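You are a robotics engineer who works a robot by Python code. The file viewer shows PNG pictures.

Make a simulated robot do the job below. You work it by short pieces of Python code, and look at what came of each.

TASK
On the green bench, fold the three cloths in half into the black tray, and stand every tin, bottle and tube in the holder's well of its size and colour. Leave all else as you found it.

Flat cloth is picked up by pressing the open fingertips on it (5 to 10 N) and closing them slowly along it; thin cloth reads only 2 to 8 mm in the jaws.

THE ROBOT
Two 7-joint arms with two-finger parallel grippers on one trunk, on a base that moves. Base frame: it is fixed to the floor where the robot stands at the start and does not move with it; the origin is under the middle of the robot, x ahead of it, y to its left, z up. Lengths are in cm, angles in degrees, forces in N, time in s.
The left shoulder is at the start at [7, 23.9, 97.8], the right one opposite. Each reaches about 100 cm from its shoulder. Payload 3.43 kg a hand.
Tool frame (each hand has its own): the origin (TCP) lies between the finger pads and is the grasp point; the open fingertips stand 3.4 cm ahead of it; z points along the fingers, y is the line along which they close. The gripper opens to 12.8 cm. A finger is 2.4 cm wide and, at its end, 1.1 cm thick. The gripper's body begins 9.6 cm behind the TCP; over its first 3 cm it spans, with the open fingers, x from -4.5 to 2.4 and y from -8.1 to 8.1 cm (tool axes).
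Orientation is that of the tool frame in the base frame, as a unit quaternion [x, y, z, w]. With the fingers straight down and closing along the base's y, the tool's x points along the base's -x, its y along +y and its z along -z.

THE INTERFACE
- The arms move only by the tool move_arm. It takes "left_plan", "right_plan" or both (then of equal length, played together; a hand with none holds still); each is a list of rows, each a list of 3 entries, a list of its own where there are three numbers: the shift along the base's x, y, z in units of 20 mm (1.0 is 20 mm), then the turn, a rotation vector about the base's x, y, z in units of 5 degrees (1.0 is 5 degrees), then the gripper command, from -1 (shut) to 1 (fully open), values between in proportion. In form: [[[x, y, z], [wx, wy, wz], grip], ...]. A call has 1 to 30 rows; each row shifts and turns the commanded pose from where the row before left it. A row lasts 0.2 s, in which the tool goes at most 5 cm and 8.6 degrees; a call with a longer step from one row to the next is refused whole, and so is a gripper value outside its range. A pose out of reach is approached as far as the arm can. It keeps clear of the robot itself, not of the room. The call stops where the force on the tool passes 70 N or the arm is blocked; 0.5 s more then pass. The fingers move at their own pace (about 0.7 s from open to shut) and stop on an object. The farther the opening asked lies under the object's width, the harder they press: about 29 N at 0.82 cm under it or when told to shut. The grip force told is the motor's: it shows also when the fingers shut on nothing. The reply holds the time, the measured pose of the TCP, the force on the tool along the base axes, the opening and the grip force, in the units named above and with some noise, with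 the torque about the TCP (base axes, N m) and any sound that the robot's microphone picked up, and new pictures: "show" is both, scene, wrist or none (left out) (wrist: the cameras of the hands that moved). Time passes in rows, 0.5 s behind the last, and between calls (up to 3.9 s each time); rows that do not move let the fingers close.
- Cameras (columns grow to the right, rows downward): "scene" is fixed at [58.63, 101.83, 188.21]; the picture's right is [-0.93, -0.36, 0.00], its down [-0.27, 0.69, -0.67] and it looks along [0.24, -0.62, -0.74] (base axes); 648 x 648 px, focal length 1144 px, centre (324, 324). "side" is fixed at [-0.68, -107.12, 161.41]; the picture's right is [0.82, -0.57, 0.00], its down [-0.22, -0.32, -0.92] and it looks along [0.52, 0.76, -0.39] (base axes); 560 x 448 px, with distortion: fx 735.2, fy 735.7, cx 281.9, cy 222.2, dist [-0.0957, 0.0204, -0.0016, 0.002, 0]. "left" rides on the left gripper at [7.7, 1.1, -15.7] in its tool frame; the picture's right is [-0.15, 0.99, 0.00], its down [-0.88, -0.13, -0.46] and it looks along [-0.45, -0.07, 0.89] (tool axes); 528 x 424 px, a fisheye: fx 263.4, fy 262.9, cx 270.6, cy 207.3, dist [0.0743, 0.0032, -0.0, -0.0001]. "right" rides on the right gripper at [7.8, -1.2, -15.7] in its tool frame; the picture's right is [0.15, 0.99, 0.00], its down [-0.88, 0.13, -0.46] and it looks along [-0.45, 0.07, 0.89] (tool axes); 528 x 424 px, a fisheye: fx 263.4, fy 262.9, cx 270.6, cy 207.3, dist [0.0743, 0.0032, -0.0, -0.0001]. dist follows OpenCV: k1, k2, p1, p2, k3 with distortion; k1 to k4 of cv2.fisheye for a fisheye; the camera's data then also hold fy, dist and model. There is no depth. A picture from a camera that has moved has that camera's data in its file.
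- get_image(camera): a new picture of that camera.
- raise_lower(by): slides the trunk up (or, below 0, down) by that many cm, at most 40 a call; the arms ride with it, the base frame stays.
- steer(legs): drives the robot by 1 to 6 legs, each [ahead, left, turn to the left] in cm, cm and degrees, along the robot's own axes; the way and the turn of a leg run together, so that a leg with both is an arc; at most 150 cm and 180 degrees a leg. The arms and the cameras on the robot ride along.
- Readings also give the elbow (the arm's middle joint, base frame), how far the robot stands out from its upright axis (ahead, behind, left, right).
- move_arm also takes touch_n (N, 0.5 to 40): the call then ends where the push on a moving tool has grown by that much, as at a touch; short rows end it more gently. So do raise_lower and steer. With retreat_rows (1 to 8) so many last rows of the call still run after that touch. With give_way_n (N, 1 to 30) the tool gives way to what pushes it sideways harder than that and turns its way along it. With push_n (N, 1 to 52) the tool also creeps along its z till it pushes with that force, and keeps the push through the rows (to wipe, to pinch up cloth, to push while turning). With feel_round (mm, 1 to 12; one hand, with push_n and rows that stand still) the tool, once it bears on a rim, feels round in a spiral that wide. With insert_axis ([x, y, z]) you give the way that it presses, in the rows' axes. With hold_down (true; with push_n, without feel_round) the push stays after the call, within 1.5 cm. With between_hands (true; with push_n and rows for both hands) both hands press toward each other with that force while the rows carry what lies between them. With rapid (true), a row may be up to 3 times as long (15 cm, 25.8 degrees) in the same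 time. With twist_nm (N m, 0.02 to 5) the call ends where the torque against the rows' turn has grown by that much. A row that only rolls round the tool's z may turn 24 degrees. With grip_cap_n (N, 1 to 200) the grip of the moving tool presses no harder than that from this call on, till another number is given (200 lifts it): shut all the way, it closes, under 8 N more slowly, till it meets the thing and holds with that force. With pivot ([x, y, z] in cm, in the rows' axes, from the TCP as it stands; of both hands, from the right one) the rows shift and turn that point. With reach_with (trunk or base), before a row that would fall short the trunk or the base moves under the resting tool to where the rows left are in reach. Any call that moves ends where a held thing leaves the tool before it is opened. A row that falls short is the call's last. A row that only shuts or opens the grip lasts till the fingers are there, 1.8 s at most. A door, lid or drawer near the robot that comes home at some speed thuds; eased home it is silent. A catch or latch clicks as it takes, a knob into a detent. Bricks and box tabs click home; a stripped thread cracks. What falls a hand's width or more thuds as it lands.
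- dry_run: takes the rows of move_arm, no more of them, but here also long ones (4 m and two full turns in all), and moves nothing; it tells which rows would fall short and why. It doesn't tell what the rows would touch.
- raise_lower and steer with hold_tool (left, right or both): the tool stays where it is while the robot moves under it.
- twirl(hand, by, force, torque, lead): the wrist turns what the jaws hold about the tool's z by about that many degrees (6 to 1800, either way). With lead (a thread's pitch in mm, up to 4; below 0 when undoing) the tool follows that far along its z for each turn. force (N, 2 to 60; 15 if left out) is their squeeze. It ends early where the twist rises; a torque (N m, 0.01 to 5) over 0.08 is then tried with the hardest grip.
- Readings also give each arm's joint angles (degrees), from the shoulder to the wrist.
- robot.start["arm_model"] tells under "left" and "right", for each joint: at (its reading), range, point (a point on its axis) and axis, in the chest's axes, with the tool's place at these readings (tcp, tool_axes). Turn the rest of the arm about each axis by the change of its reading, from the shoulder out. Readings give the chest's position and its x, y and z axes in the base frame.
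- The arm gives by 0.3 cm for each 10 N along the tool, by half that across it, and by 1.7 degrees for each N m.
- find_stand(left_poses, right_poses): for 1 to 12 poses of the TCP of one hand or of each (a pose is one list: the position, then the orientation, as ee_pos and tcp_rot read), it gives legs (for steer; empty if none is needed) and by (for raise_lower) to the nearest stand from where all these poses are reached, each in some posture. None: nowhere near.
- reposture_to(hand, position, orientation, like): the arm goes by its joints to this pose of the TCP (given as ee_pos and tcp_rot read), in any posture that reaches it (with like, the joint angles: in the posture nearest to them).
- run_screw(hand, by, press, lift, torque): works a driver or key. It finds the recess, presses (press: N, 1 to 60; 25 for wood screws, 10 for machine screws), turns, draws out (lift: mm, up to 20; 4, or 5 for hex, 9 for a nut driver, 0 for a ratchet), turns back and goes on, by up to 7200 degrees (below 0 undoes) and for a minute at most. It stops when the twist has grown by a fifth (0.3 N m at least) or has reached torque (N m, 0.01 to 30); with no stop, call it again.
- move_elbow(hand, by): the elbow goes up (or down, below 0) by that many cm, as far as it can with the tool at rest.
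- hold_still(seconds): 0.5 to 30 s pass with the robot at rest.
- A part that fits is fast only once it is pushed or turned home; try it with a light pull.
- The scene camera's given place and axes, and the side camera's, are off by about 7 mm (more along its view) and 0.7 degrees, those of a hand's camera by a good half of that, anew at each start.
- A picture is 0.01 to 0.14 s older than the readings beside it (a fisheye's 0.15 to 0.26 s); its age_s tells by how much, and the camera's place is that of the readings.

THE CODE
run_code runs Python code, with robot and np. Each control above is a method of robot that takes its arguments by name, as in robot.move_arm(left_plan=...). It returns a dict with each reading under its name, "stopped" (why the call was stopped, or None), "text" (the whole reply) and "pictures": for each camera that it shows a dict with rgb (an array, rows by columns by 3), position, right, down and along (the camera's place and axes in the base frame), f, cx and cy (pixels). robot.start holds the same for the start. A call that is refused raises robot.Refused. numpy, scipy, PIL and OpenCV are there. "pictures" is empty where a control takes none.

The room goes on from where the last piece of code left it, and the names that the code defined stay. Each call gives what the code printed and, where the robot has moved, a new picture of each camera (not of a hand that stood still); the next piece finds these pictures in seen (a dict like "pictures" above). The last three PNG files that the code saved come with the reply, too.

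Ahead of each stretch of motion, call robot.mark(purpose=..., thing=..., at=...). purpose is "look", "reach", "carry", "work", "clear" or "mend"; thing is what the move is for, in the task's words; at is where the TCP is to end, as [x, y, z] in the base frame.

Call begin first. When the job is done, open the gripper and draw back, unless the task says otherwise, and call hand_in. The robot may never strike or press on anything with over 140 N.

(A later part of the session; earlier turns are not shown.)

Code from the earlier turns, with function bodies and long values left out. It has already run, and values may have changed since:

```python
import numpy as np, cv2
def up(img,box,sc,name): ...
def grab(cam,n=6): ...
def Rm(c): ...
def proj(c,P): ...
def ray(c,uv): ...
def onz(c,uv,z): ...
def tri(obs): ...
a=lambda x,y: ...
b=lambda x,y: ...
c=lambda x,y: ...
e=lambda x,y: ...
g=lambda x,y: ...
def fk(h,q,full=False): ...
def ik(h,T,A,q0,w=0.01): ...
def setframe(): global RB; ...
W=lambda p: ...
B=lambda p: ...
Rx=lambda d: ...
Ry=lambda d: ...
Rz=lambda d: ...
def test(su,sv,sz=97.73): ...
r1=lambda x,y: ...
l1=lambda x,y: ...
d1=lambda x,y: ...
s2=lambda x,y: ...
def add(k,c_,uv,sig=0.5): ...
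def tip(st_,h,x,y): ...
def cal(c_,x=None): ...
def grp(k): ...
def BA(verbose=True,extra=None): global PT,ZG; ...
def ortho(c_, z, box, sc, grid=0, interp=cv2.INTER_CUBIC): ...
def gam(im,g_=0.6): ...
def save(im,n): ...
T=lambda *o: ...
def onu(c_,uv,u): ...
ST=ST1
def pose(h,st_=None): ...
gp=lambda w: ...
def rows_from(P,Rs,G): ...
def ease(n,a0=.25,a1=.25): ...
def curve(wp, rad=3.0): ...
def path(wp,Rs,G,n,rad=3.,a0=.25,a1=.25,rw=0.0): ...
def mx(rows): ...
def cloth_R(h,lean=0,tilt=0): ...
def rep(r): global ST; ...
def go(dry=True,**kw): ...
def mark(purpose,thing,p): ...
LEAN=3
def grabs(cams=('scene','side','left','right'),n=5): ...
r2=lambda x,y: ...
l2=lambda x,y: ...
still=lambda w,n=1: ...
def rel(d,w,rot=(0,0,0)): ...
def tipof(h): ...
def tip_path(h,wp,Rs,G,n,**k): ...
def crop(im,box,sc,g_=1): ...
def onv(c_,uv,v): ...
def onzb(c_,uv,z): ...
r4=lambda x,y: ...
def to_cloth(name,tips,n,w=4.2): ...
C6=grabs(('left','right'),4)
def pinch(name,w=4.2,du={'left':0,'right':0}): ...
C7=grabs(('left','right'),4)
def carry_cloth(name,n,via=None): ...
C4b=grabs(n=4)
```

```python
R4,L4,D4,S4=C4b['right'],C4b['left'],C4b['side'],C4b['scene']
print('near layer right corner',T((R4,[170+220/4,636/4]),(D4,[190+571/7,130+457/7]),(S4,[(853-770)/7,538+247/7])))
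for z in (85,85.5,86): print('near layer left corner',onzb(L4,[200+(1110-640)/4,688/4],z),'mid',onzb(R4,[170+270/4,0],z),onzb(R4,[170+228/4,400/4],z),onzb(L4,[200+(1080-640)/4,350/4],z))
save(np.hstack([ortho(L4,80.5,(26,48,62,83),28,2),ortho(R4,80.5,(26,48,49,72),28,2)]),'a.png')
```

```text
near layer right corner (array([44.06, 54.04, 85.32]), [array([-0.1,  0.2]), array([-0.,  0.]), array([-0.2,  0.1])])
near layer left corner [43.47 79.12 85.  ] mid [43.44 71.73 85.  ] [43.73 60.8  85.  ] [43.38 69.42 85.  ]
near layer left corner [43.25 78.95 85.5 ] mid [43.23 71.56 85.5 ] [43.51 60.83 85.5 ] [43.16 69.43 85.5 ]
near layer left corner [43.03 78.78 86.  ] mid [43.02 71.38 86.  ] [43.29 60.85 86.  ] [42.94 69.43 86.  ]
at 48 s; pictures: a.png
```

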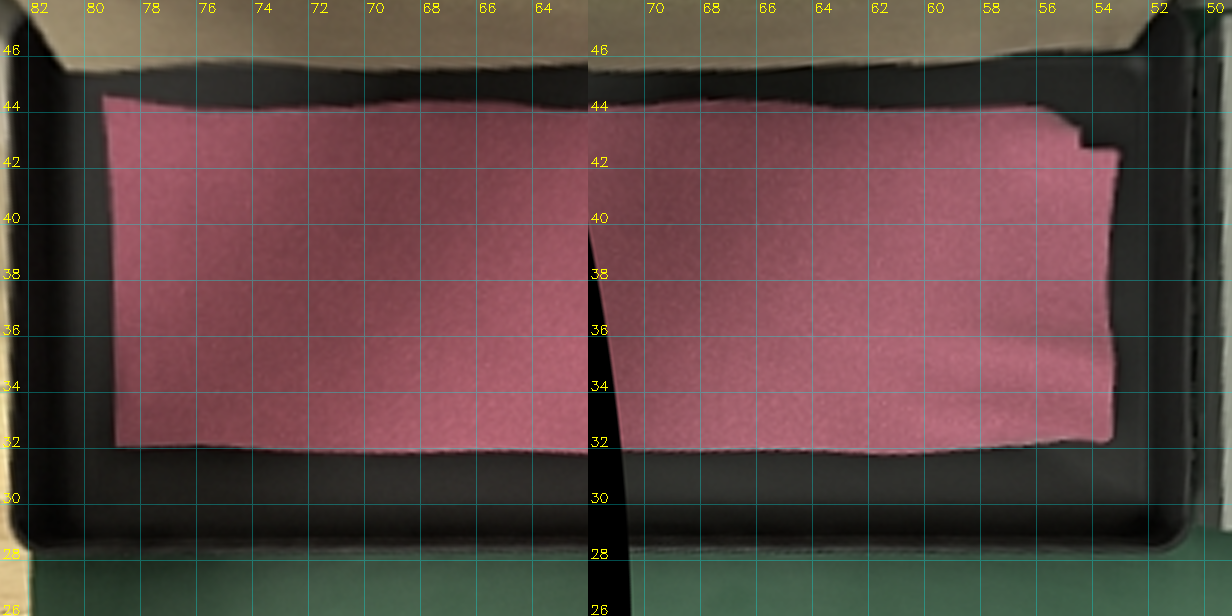

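```python
def lay(name,u0,zc,uend,zend):
    pl={}
    for h in('left','right'):
        v=tipof(h)[1]
        pl[h+'_plan']=tip_path(h,[[u0,v,zc],[u0-3.1,v,zc-2.7],[uend,v,zend]],[cloth_R(h,LEAN,32),cloth_R(h,LEAN,33),cloth_R(h,LEAN,35)],[0,0,0,0],19,rad=1.5)
    mark('work',name,np.array([uend,v,zend])-cloth_R('right',LEAN,35)[:,2]*3.4)
    r=go(**pl)
def tray_view(n=4,z=80.7):
    Cc=grabs(('left','right','scene'),n)
    save(np.hstack([ortho(Cc['left'],z,(26,48,62,83),28,2),ortho(Cc['right'],z,(26,48,49,72),28,2)]),'a.png')
    save(crop(Cc['scene']['rgb'],(0,548,180,648),6,.7),'b.png'); return Cc
lay('tan cloth',43.1,92.4,33.1,82.5)
C8=tray_view()
```

```text
t 52.4 stopped None
left tcp [31.17 76.75 85.24] tip [33.12 76.57 82.46] z [ 0.57 -0.05 -0.82] F [ 0.48 -1.27  0.  ] gap 0.19 gf 29.1 q [118.9, 63.6, -114.7, 120.6, -107.6, 63.2, -29.1]
right tcp [31.2  55.02 85.29] tip [33.14 55.21 82.5 ] z [ 0.57  0.06 -0.82] F [0.42 0.4  1.6 ] gap 0.19 gf 29.0 q [128.5, -6.9, -124.0, 98.0, -92.3, 52.2, 14.8]
  > left joints allow a turn about the tool's z of: [150.0, -200.0]
  > right joints allow a turn about the tool's z of: [160.0, -180.0]
at 53 s; pictures: scene, right, left, side, a.png, b.png
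```

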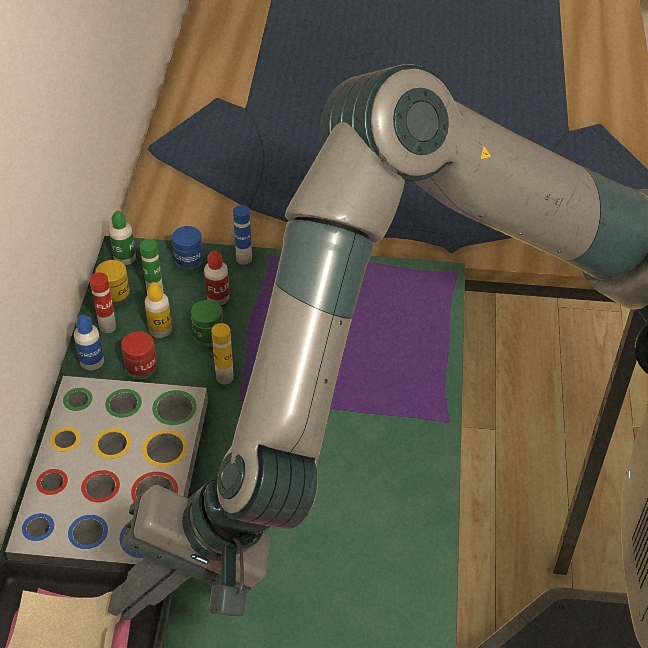

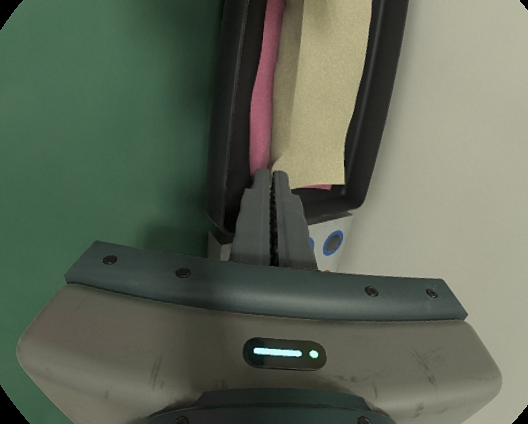

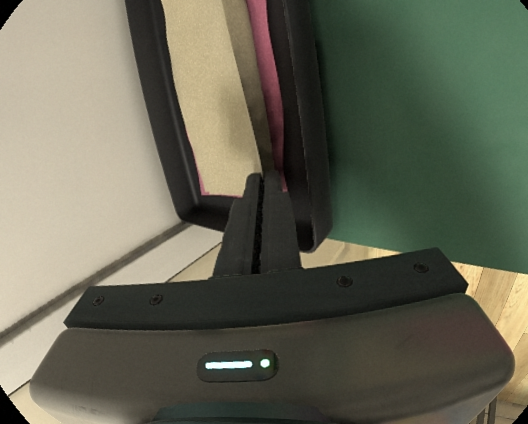

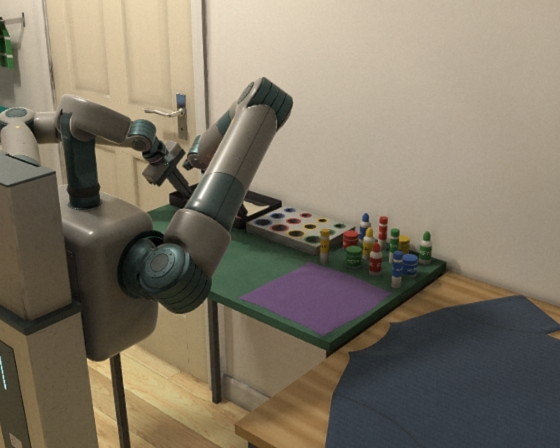

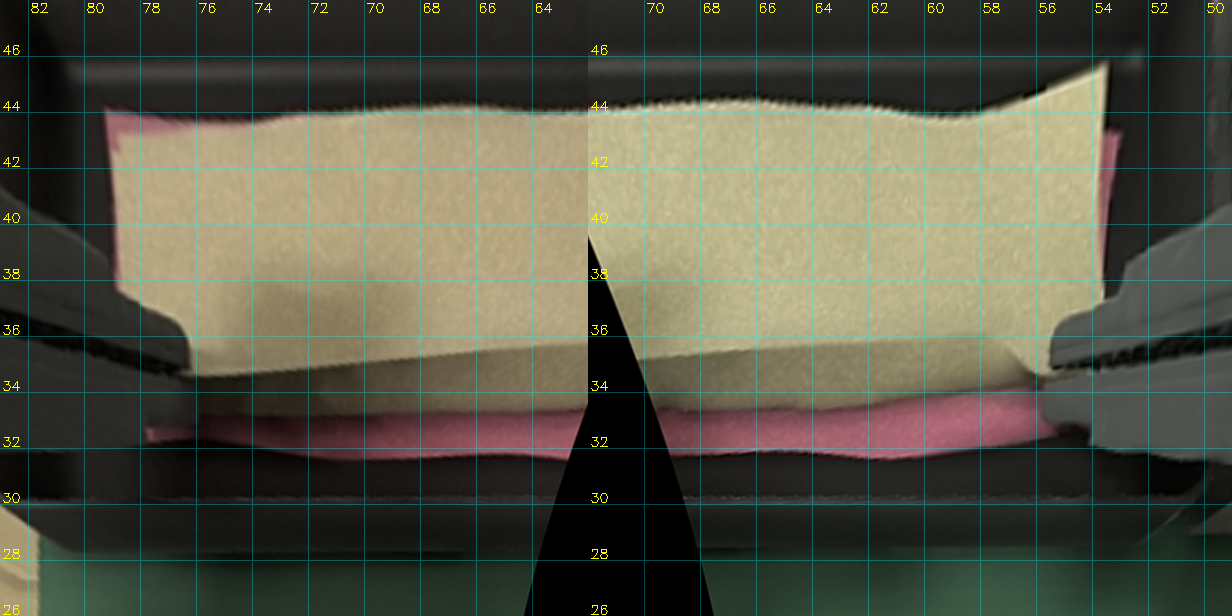

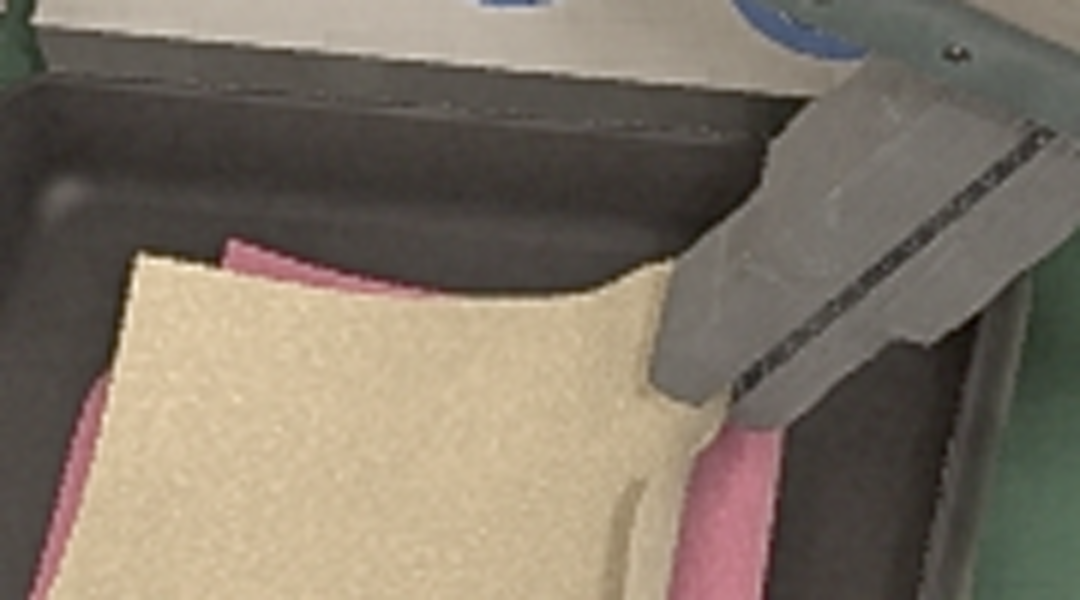

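```python
def release_cloth(name):
    pl={}
    for h in('left','right'):
        t0=tipof(h); R_=pose(h)[1]
        pl[h+'_plan']=still(1.8,1)+tip_path(h,[t0+[-2.6,0,3.0],t0+[-5.5,0,8]],[R_,cloth_R(h,LEAN,26)],[1.8,1.8,1.8],7,rad=2)
    mark('clear',name,t0+[-5.5,0,8]-cloth_R('right',LEAN,26)[:,2]*3.4)
    r=go(**pl)
release_cloth('tan cloth')
C9=tray_view(z=80.9)
```

```text
t 54.9 stopped None
left tcp [26.05 76.77 93.52] tip [27.54 76.58 90.47] z [ 0.44 -0.05 -0.9 ] F [ 0.07 -0.12 -0.8 ] gap 1.79 gf 0.1 q [130.2, 63.0, -111.9, 118.7, -87.2, 76.4, -36.2]
right tcp [26.08 55.09 93.57] tip [27.59 55.25 90.53] z [ 0.44  0.05 -0.89] F [0.63 0.03 0.4 ] gap 1.79 gf 0.1 q [133.8, -2.7, -114.5, 96.3, -74.0, 61.2, 1.4]
  > left joints allow a turn about the tool's z of: [130.0, -210.0]
  > right joints allow a turn about the tool's z of: [180.0, -170.0]
at 55 s; pictures: scene, right, left, side, a.png, b.png
```

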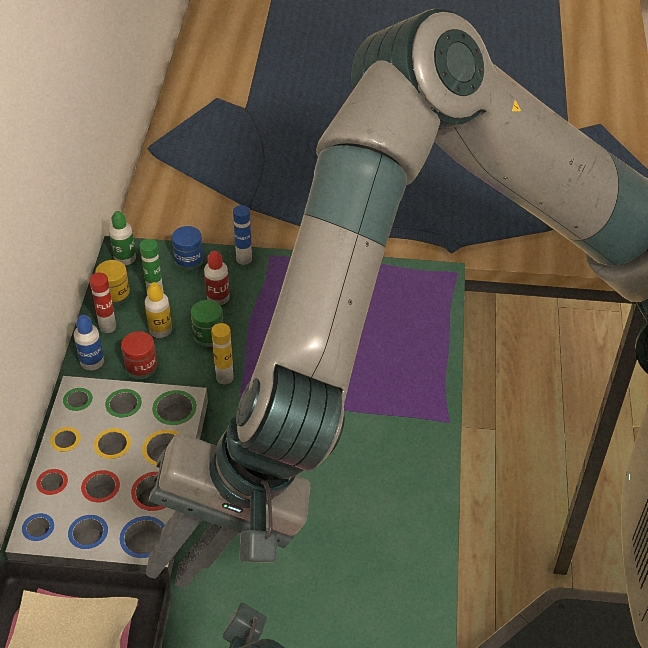

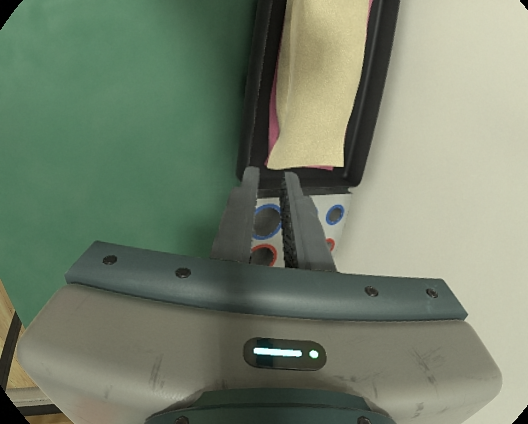

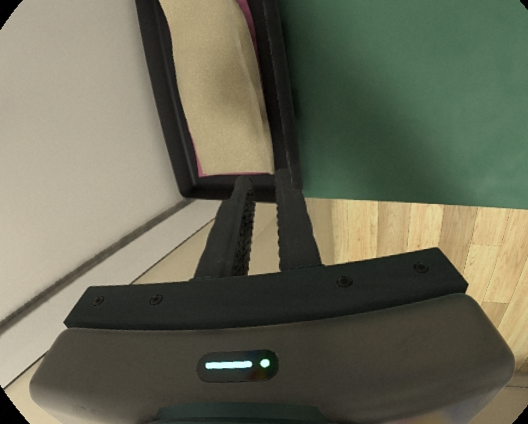

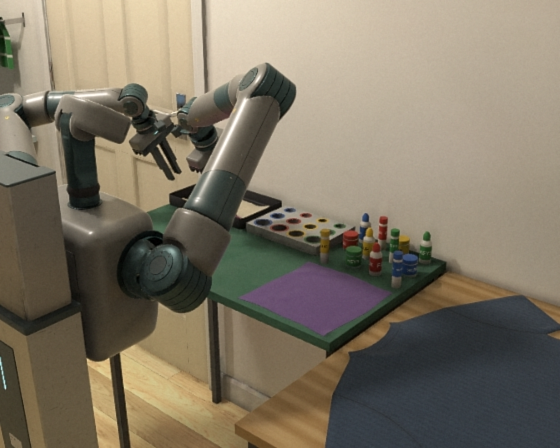

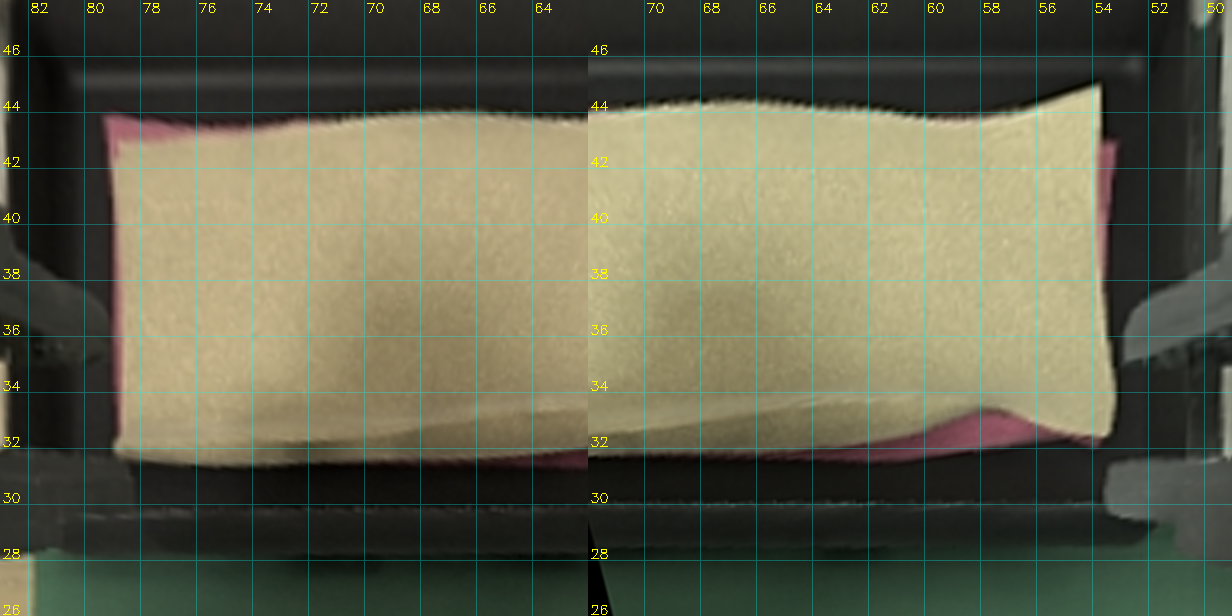

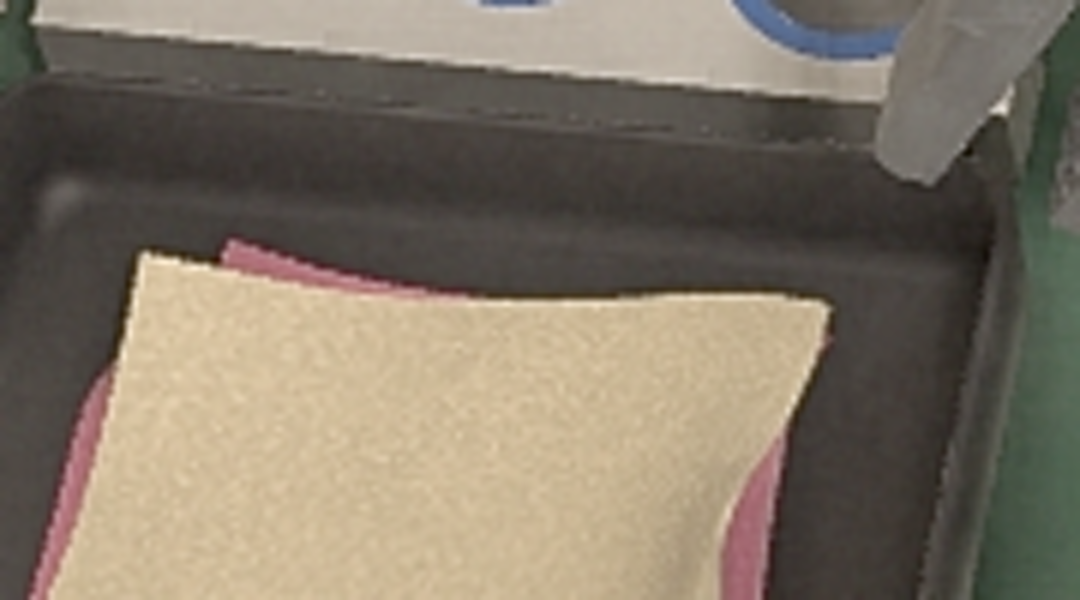

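```python
pr=lambda c_,u,v,z:proj(cal(c_),W([u,v,z]))[0]
print('tan far right',T((C9['right'],pr(C9['right'],45.0,53.65,80.9)),(C9['scene'],[140/6,548+252/6])))
print('tan near right',T((C9['right'],pr(C9['right'],32.4,53.3,80.9)),(C9['scene'],[830/6,548+305/6])))
to_cloth('purple cloth',{'left':[13.15,23.8,80.7],'right':[12.8,2.5,80.7]},20)
C10=grabs(('left','right'),4)
save(np.hstack([ortho(C10['left'],80.1,(-2,28,8,29),25,2),ortho(C10['right'],80.1,(-2,28,-2,19),25,2)]),'b.png')
```

```text
tan far right (array([43.37, 54.19, 82.48]), [array([-0.1, -0.3]), array([-0.1, -0.5])])
tan near right (array([31.57, 53.83, 82.32]), [array([-0.4, -0.6]), array([-0.3, -0.8])])
(np.float64(3.48), np.float64(2.01))
(np.float64(3.48), np.float64(2.04))
t 60.2 stopped None
left tcp [13.22 23.95 84.1 ] tip [13.24 23.79 80.7 ] z [ 0.01 -0.05 -1.  ] F [-0.17  0.15  0.  ] gap 4.1 gf 0.1 q [117.1, -6.3, -102.5, 96.3, -64.5, 70.4, 5.9]
right tcp [12.8   2.28 84.11] tip [12.76  2.47 80.72] z [-0.01  0.06 -1.  ] F [-0.35 -0.53  0.1 ] gap 4.1 gf 0.1 q [132.6, 72.1, -122.8, 124.2, -73.1, 88.0, -41.6]
  > left joints allow a turn about the tool's z of: [180.0, -140.0]
  > right joints allow a turn about the tool's z of: [210.0, -130.0]
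left tilt -0.29570388454499097
right tilt -0.551728011670341
at 60 s; pictures: scene, right, left, side, b.png
```

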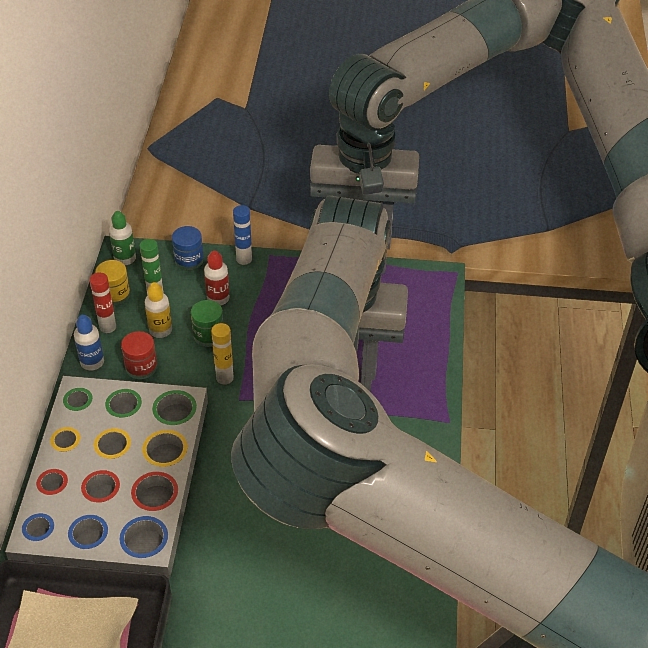

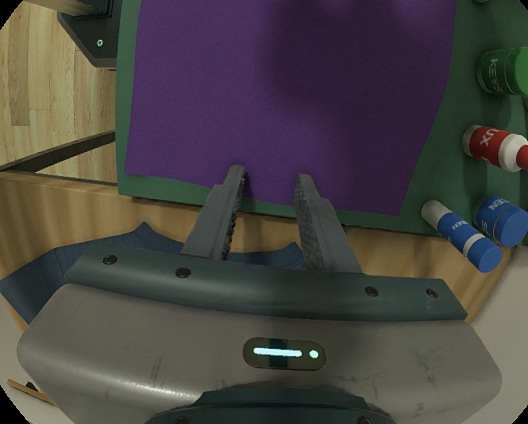

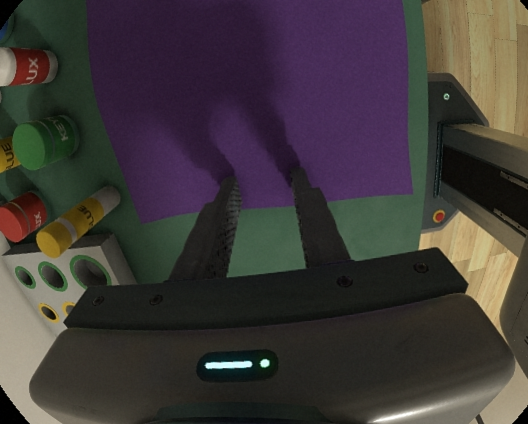

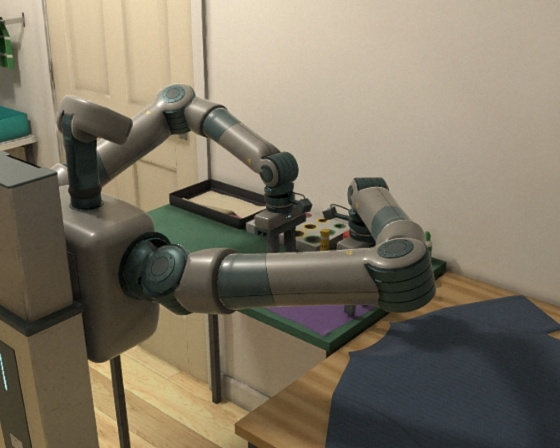

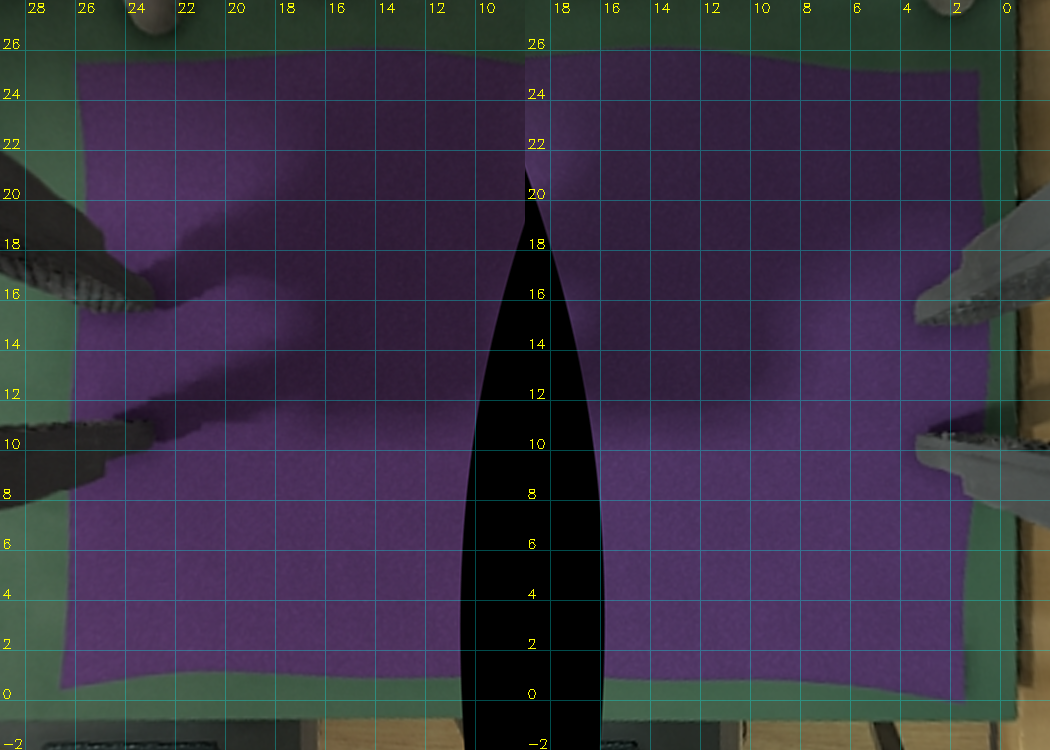

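```python
pinch('purple cloth',w=4.1,du={'left':-.1,'right':-.05})
C11=grabs(('left','right'),4)
save(gam(np.hstack([ortho(C11['left'],80.1,(-2,28,8,29),25,2),ortho(C11['right'],80.1,(-2,28,-2,19),25,2)])),'b.png')
```

```text
t 63.1 stopped None
left tcp [13.13 23.85 83.54] tip [13.14 23.67 80.14] z [ 0.   -0.05 -1.  ] F [ 0.88 -0.55  6.7 ] gap 0.19 gf 28.6 q [116.5, -6.5, -102.8, 96.3, -65.0, 69.9, 6.3]
right tcp [12.75  2.42 83.56] tip [12.76  2.6  80.16] z [ 0.    0.05 -1.  ] F [-2.27  1.56  7.6 ] gap 0.19 gf 28.9 q [131.8, 72.3, -122.6, 124.9, -74.3, 87.3, -40.7]
  > left joints allow a turn about the tool's z of: [180.0, -150.0]
  > right joints allow a turn about the tool's z of: [210.0, -130.0]
at 63 s; pictures: scene, right, left, side, b.png
```

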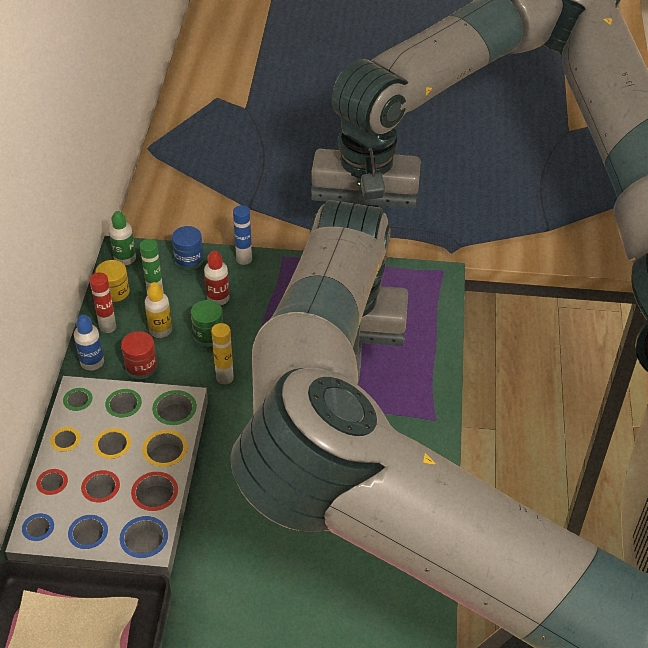

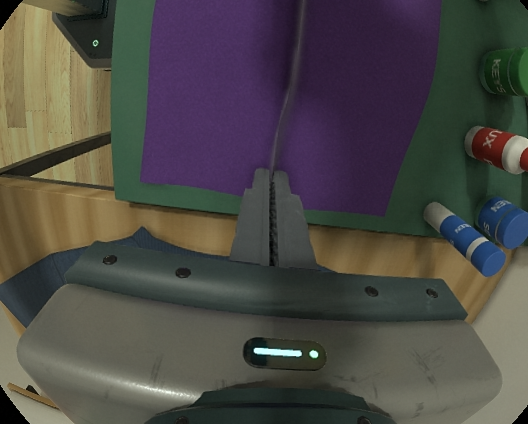

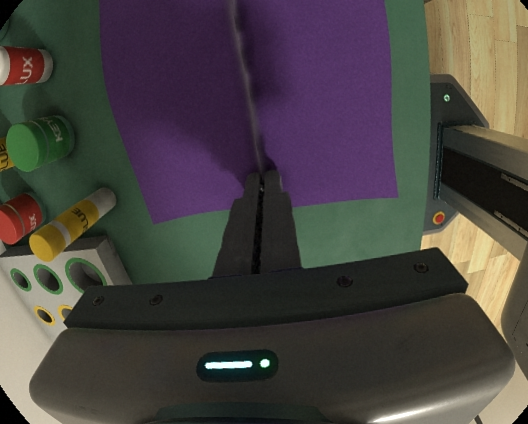

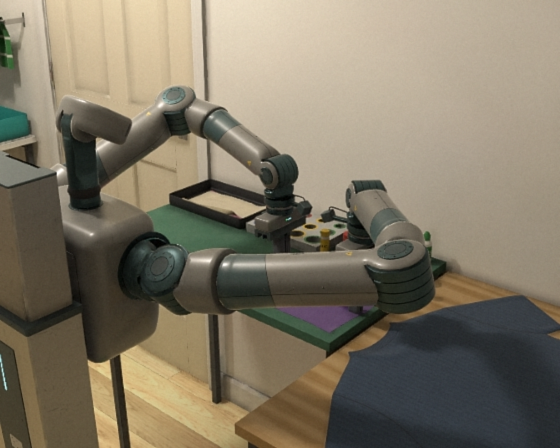

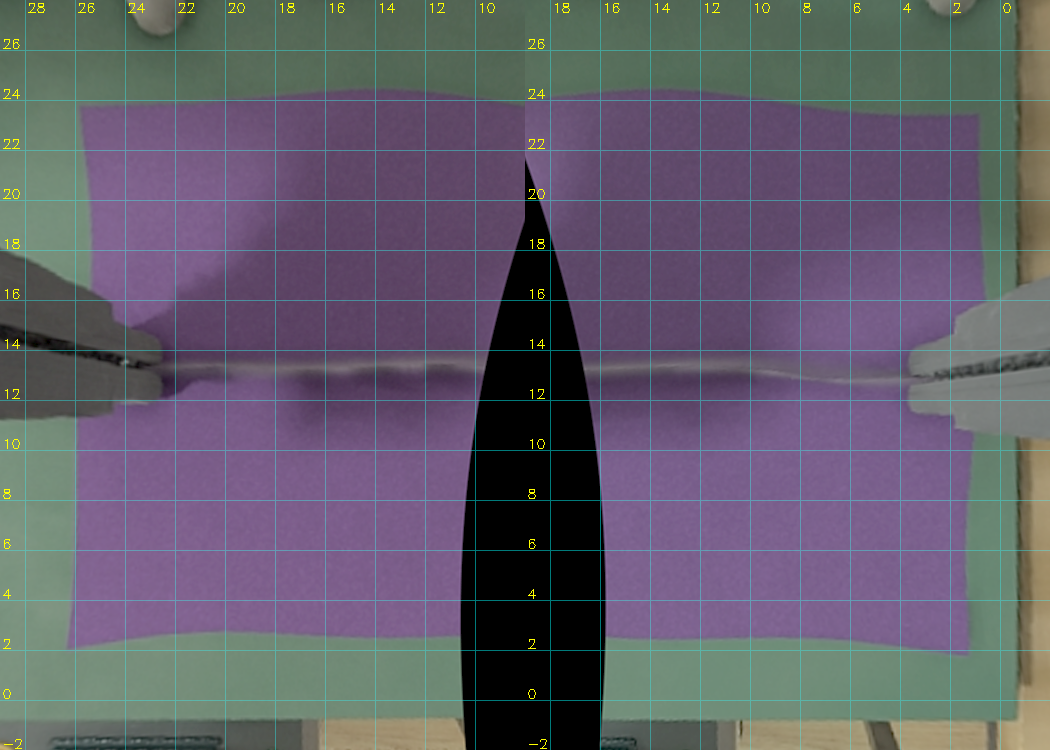

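```python
carry_cloth('purple cloth',30,via=(15,45))
C4c=grabs(n=4)
save(np.hstack([crop(C4c['right']['rgb'],(170,0,330,270),4,.6),crop(C4c['left']['rgb'],(200,0,360,270),4,.6)]),'a.png')
save(np.hstack([crop(C4c['side']['rgb'],(190,130,300,240),7,.7),crop(C4c['scene']['rgb'],(0,538,70,648),7,.7)]),'b.png')
save(np.hstack([ortho(C4c['left'],81.2,(26,48,62,83),28,2),ortho(C4c['right'],81.2,(26,48,49,72),28,2)]),'c.png')
```

```text
(np.float64(3.28), np.float64(1.81))
(np.float64(3.28), np.float64(1.8))
t 70.4 stopped None
left tcp [41.22 76.56 99.24] tip [43.01 76.4  96.35] z [ 0.53 -0.05 -0.85] F [-0.06 -0.61 -0.3 ] gap 0.19 gf 28.9 q [119.8, 49.9, -101.5, 90.9, -89.6, 75.2, -49.4]
right tcp [41.22 55.11 99.2 ] tip [43.01 55.31 96.32] z [ 0.53  0.06 -0.85] F [0.18 0.26 1.1 ] gap 0.19 gf 29.1 q [124.9, -4.9, -112.1, 67.3, -77.1, 67.4, -20.7]
  > left joints allow a turn about the tool's z of: [120.0, -220.0]
  > right joints allow a turn about the tool's z of: [200.0, -150.0]
at 71 s; pictures: scene, right, left, side, a.png, b.png, c.png
```

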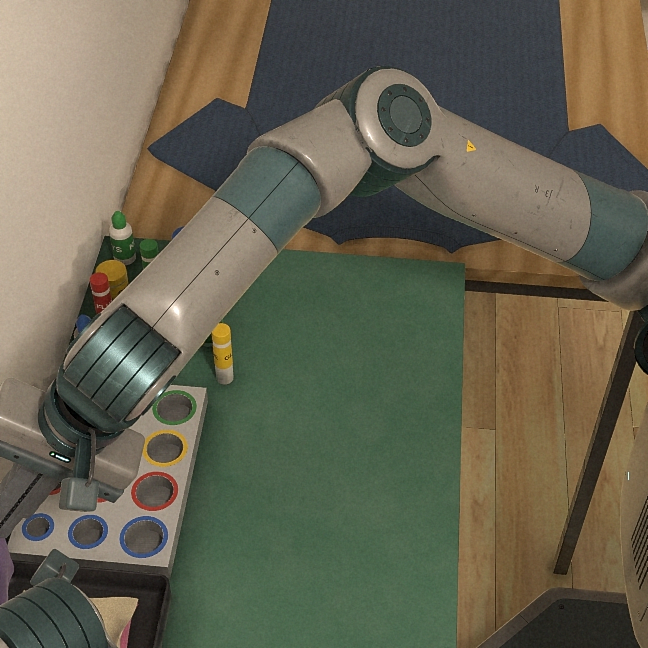

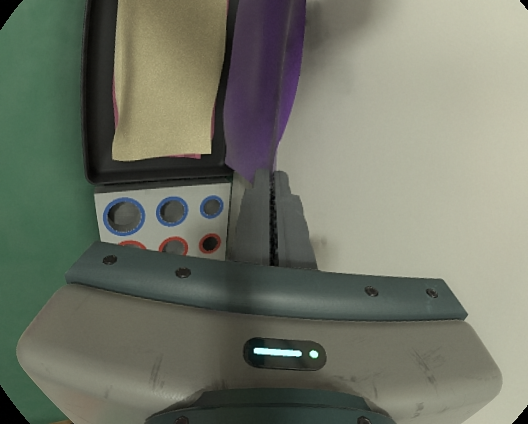

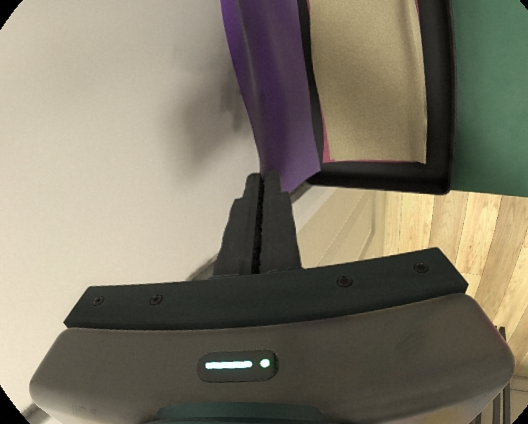

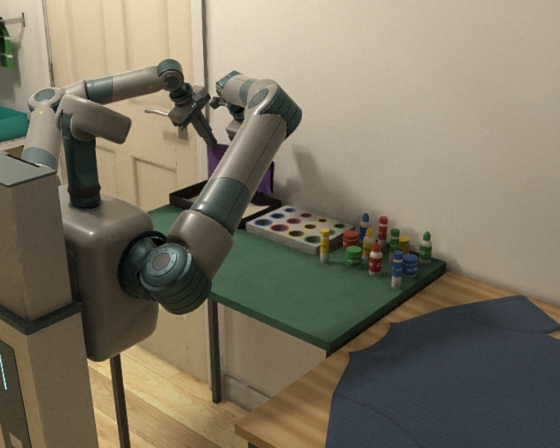

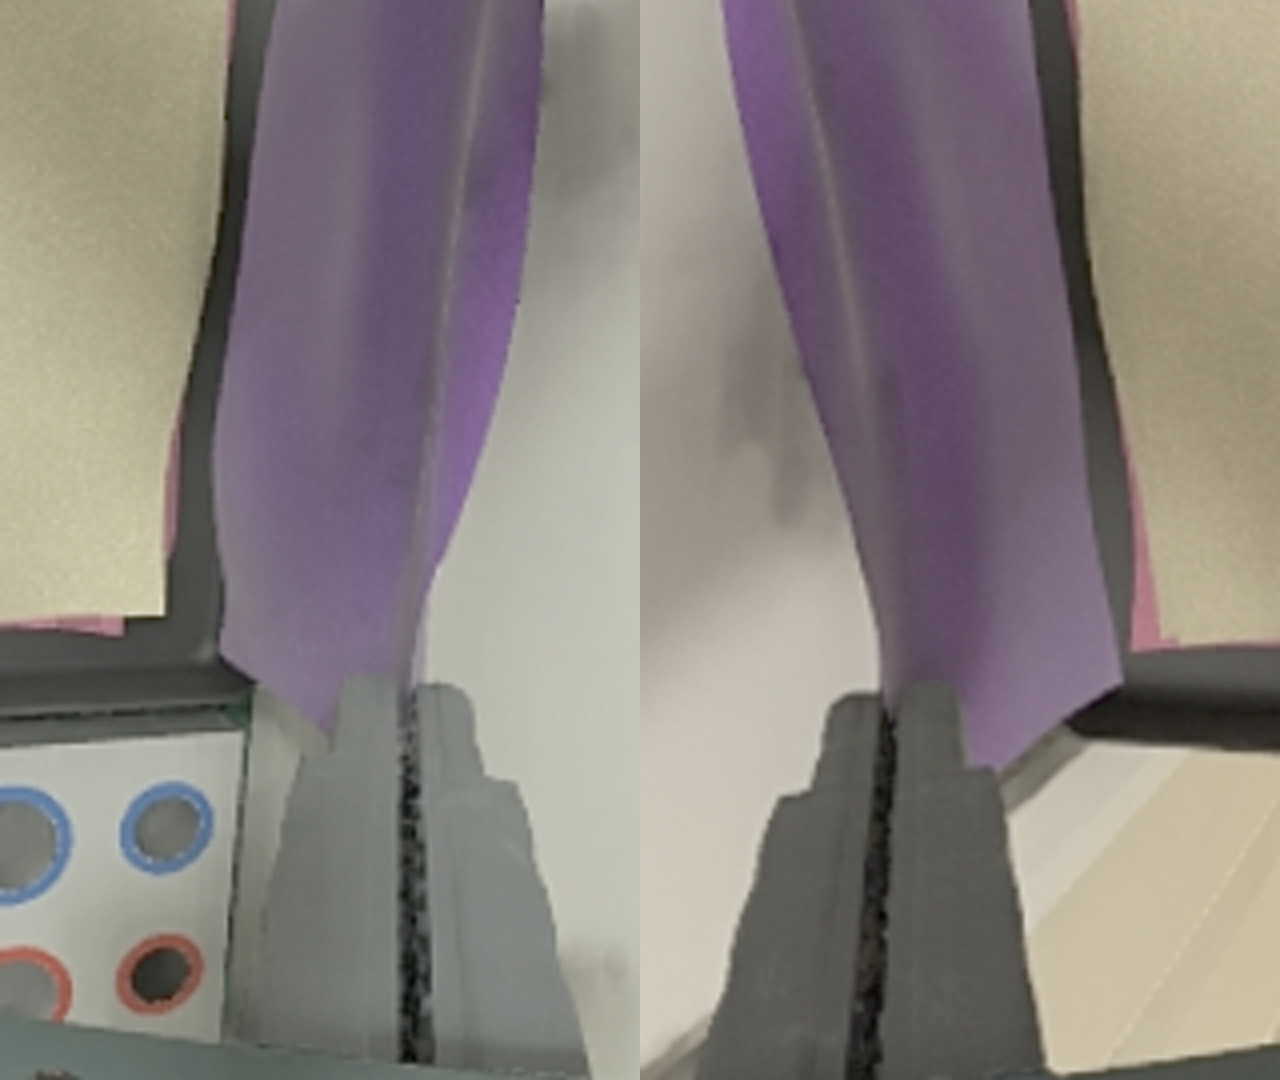

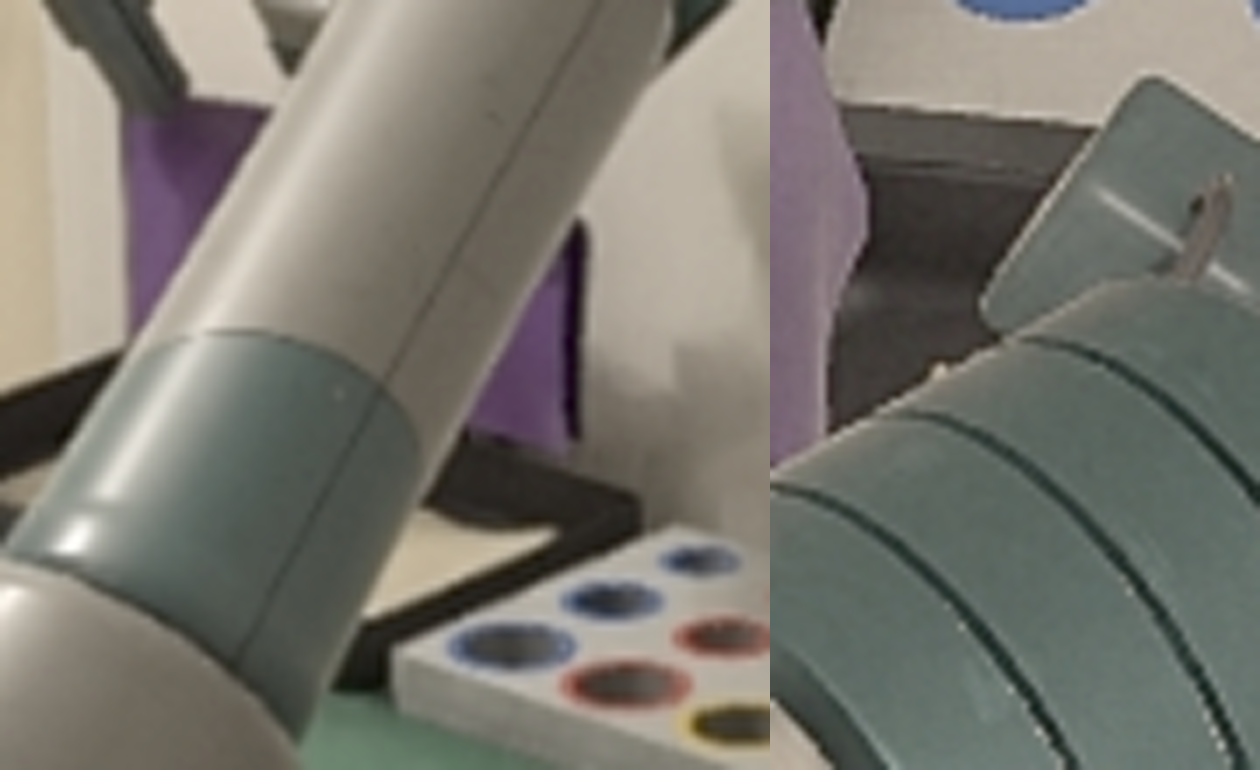

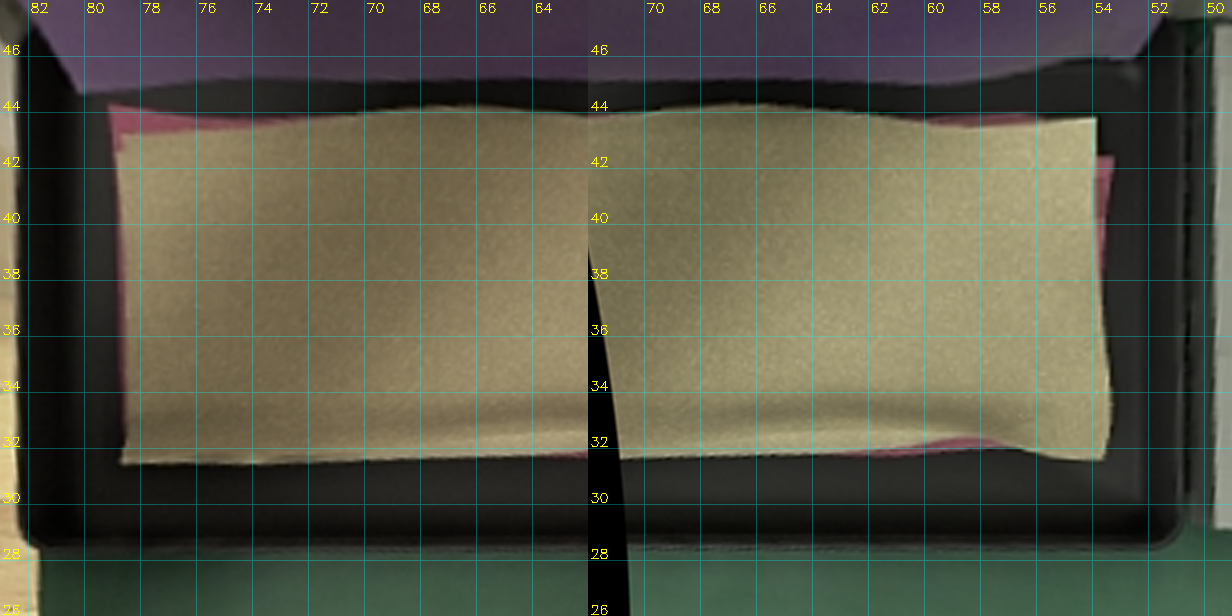

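```python
lay('purple cloth',42.9,93.2,32.7,83.1)
C12=tray_view(z=81.6)
```

```text
t 74.9 stopped None
left tcp [30.72 76.61 85.86] tip [32.66 76.41 83.08] z [ 0.57 -0.06 -0.82] F [ 0.45 -1.37  0.2 ] gap 0.19 gf 29.1 q [112.8, 65.0, -105.5, 121.1, -107.4, 67.4, -30.7]
right tcp [30.73 55.1  85.81] tip [32.68 55.27 83.03] z [ 0.57  0.05 -0.82] F [0.53 0.79 1.3 ] gap 0.19 gf 28.6 q [126.3, -5.1, -120.0, 98.5, -94.6, 57.1, 14.6]
  > left joints allow a turn about the tool's z of: [140.0, -200.0]
  > right joints allow a turn about the tool's z of: [160.0, -180.0]
at 75 s; pictures: scene, right, left, side, a.png, b.png
```

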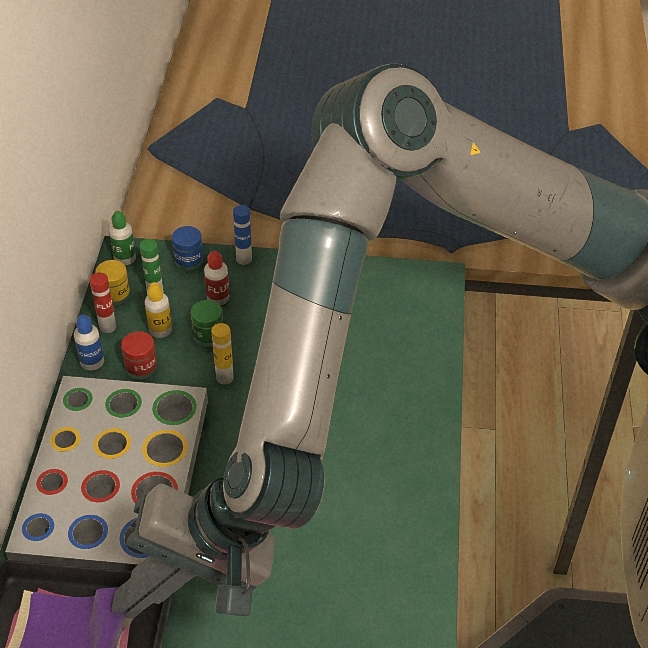

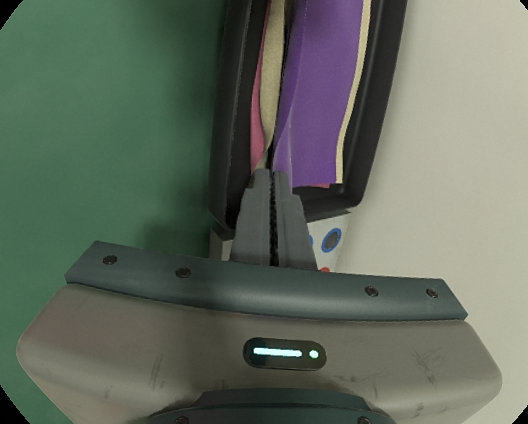

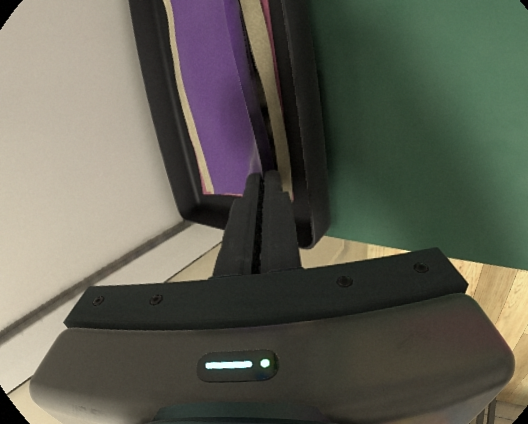

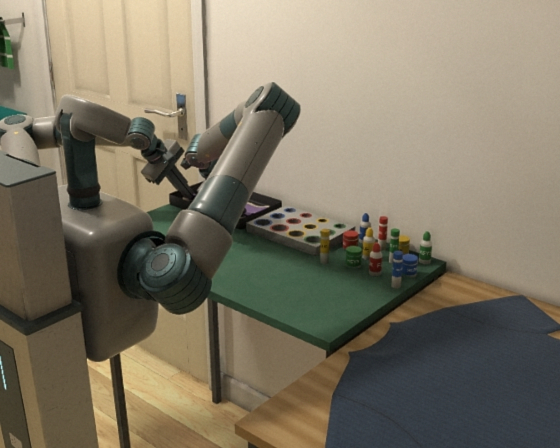

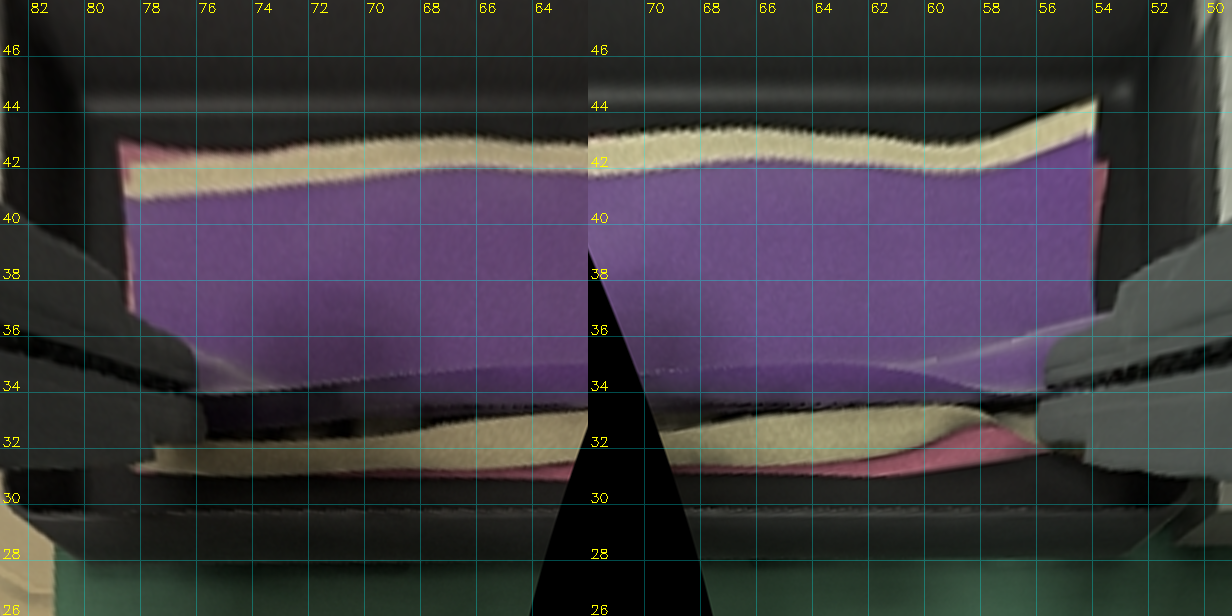

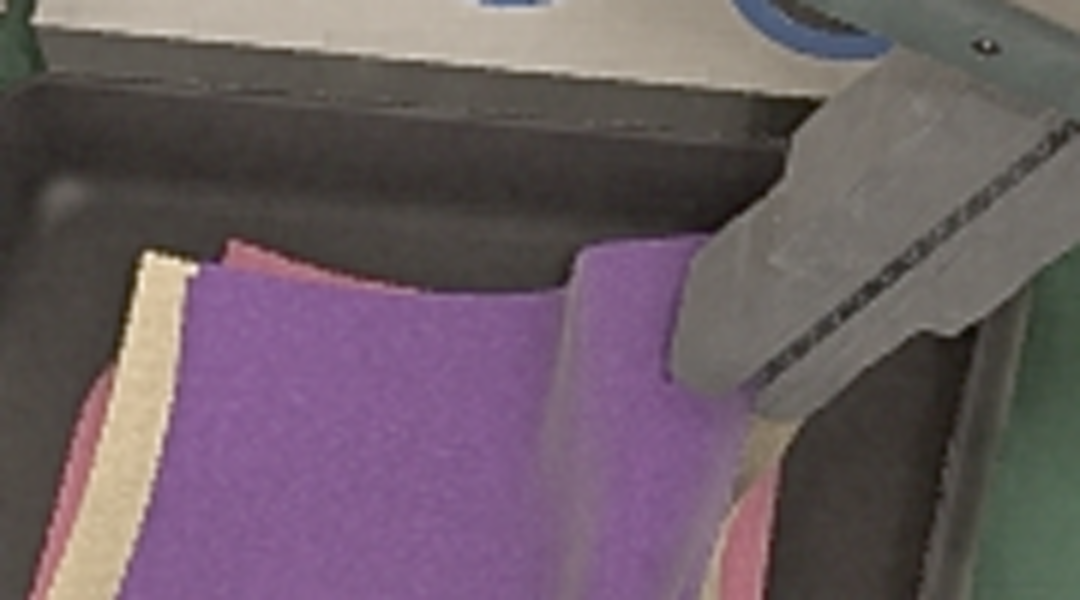

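```python
pl={}
for h in('left','right'):
    t0=tipof(h); R0_=pose(h)[1]; t1=t0+[-.7,0,-.15]; R1_=cloth_R(h,LEAN,31)
    P,RR,GG=path([t0,t1],[R0_,R1_],[0,0],3); a_=rows_from(P-RR[:,:,2]*3.4,RR,GG)
    P,RR,GG=path([t1,t1+[-2,0,3.3],t1+[-4.5,0,9]],[R1_,R1_,cloth_R(h,LEAN,24)],[1.8]*3,7,rad=2); b_=rows_from(P-RR[:,:,2]*3.4,RR,GG)
    pl[h+'_plan']=a_+still(1.8)+b_
mark('clear','purple cloth',P[-1]-RR[-1][:,2]*3.4)
r=go(**pl)
C13=tray_view(z=81.6)
```

```text
t 77.9 stopped None
left tcp [26.07 76.6  95.04] tip [27.46 76.42 91.94] z [ 0.41 -0.05 -0.91] F [ 0.48 -0.13 -0.6 ] gap 1.79 gf 0.2 q [124.0, 62.5, -101.6, 116.2, -85.6, 83.1, -37.1]
right tcp [26.03 55.2  95.04] tip [27.44 55.37 91.95] z [ 0.41  0.05 -0.91] F [-0.01 -0.41  0.5 ] gap 1.79 gf 0.1 q [131.2, -1.1, -109.7, 93.8, -73.7, 66.7, -0.7]
  > left joints allow a turn about the tool's z of: [130.0, -210.0]
  > right joints allow a turn about the tool's z of: [190.0, -170.0]
at 78 s; pictures: scene, right, left, side, a.png, b.png
```

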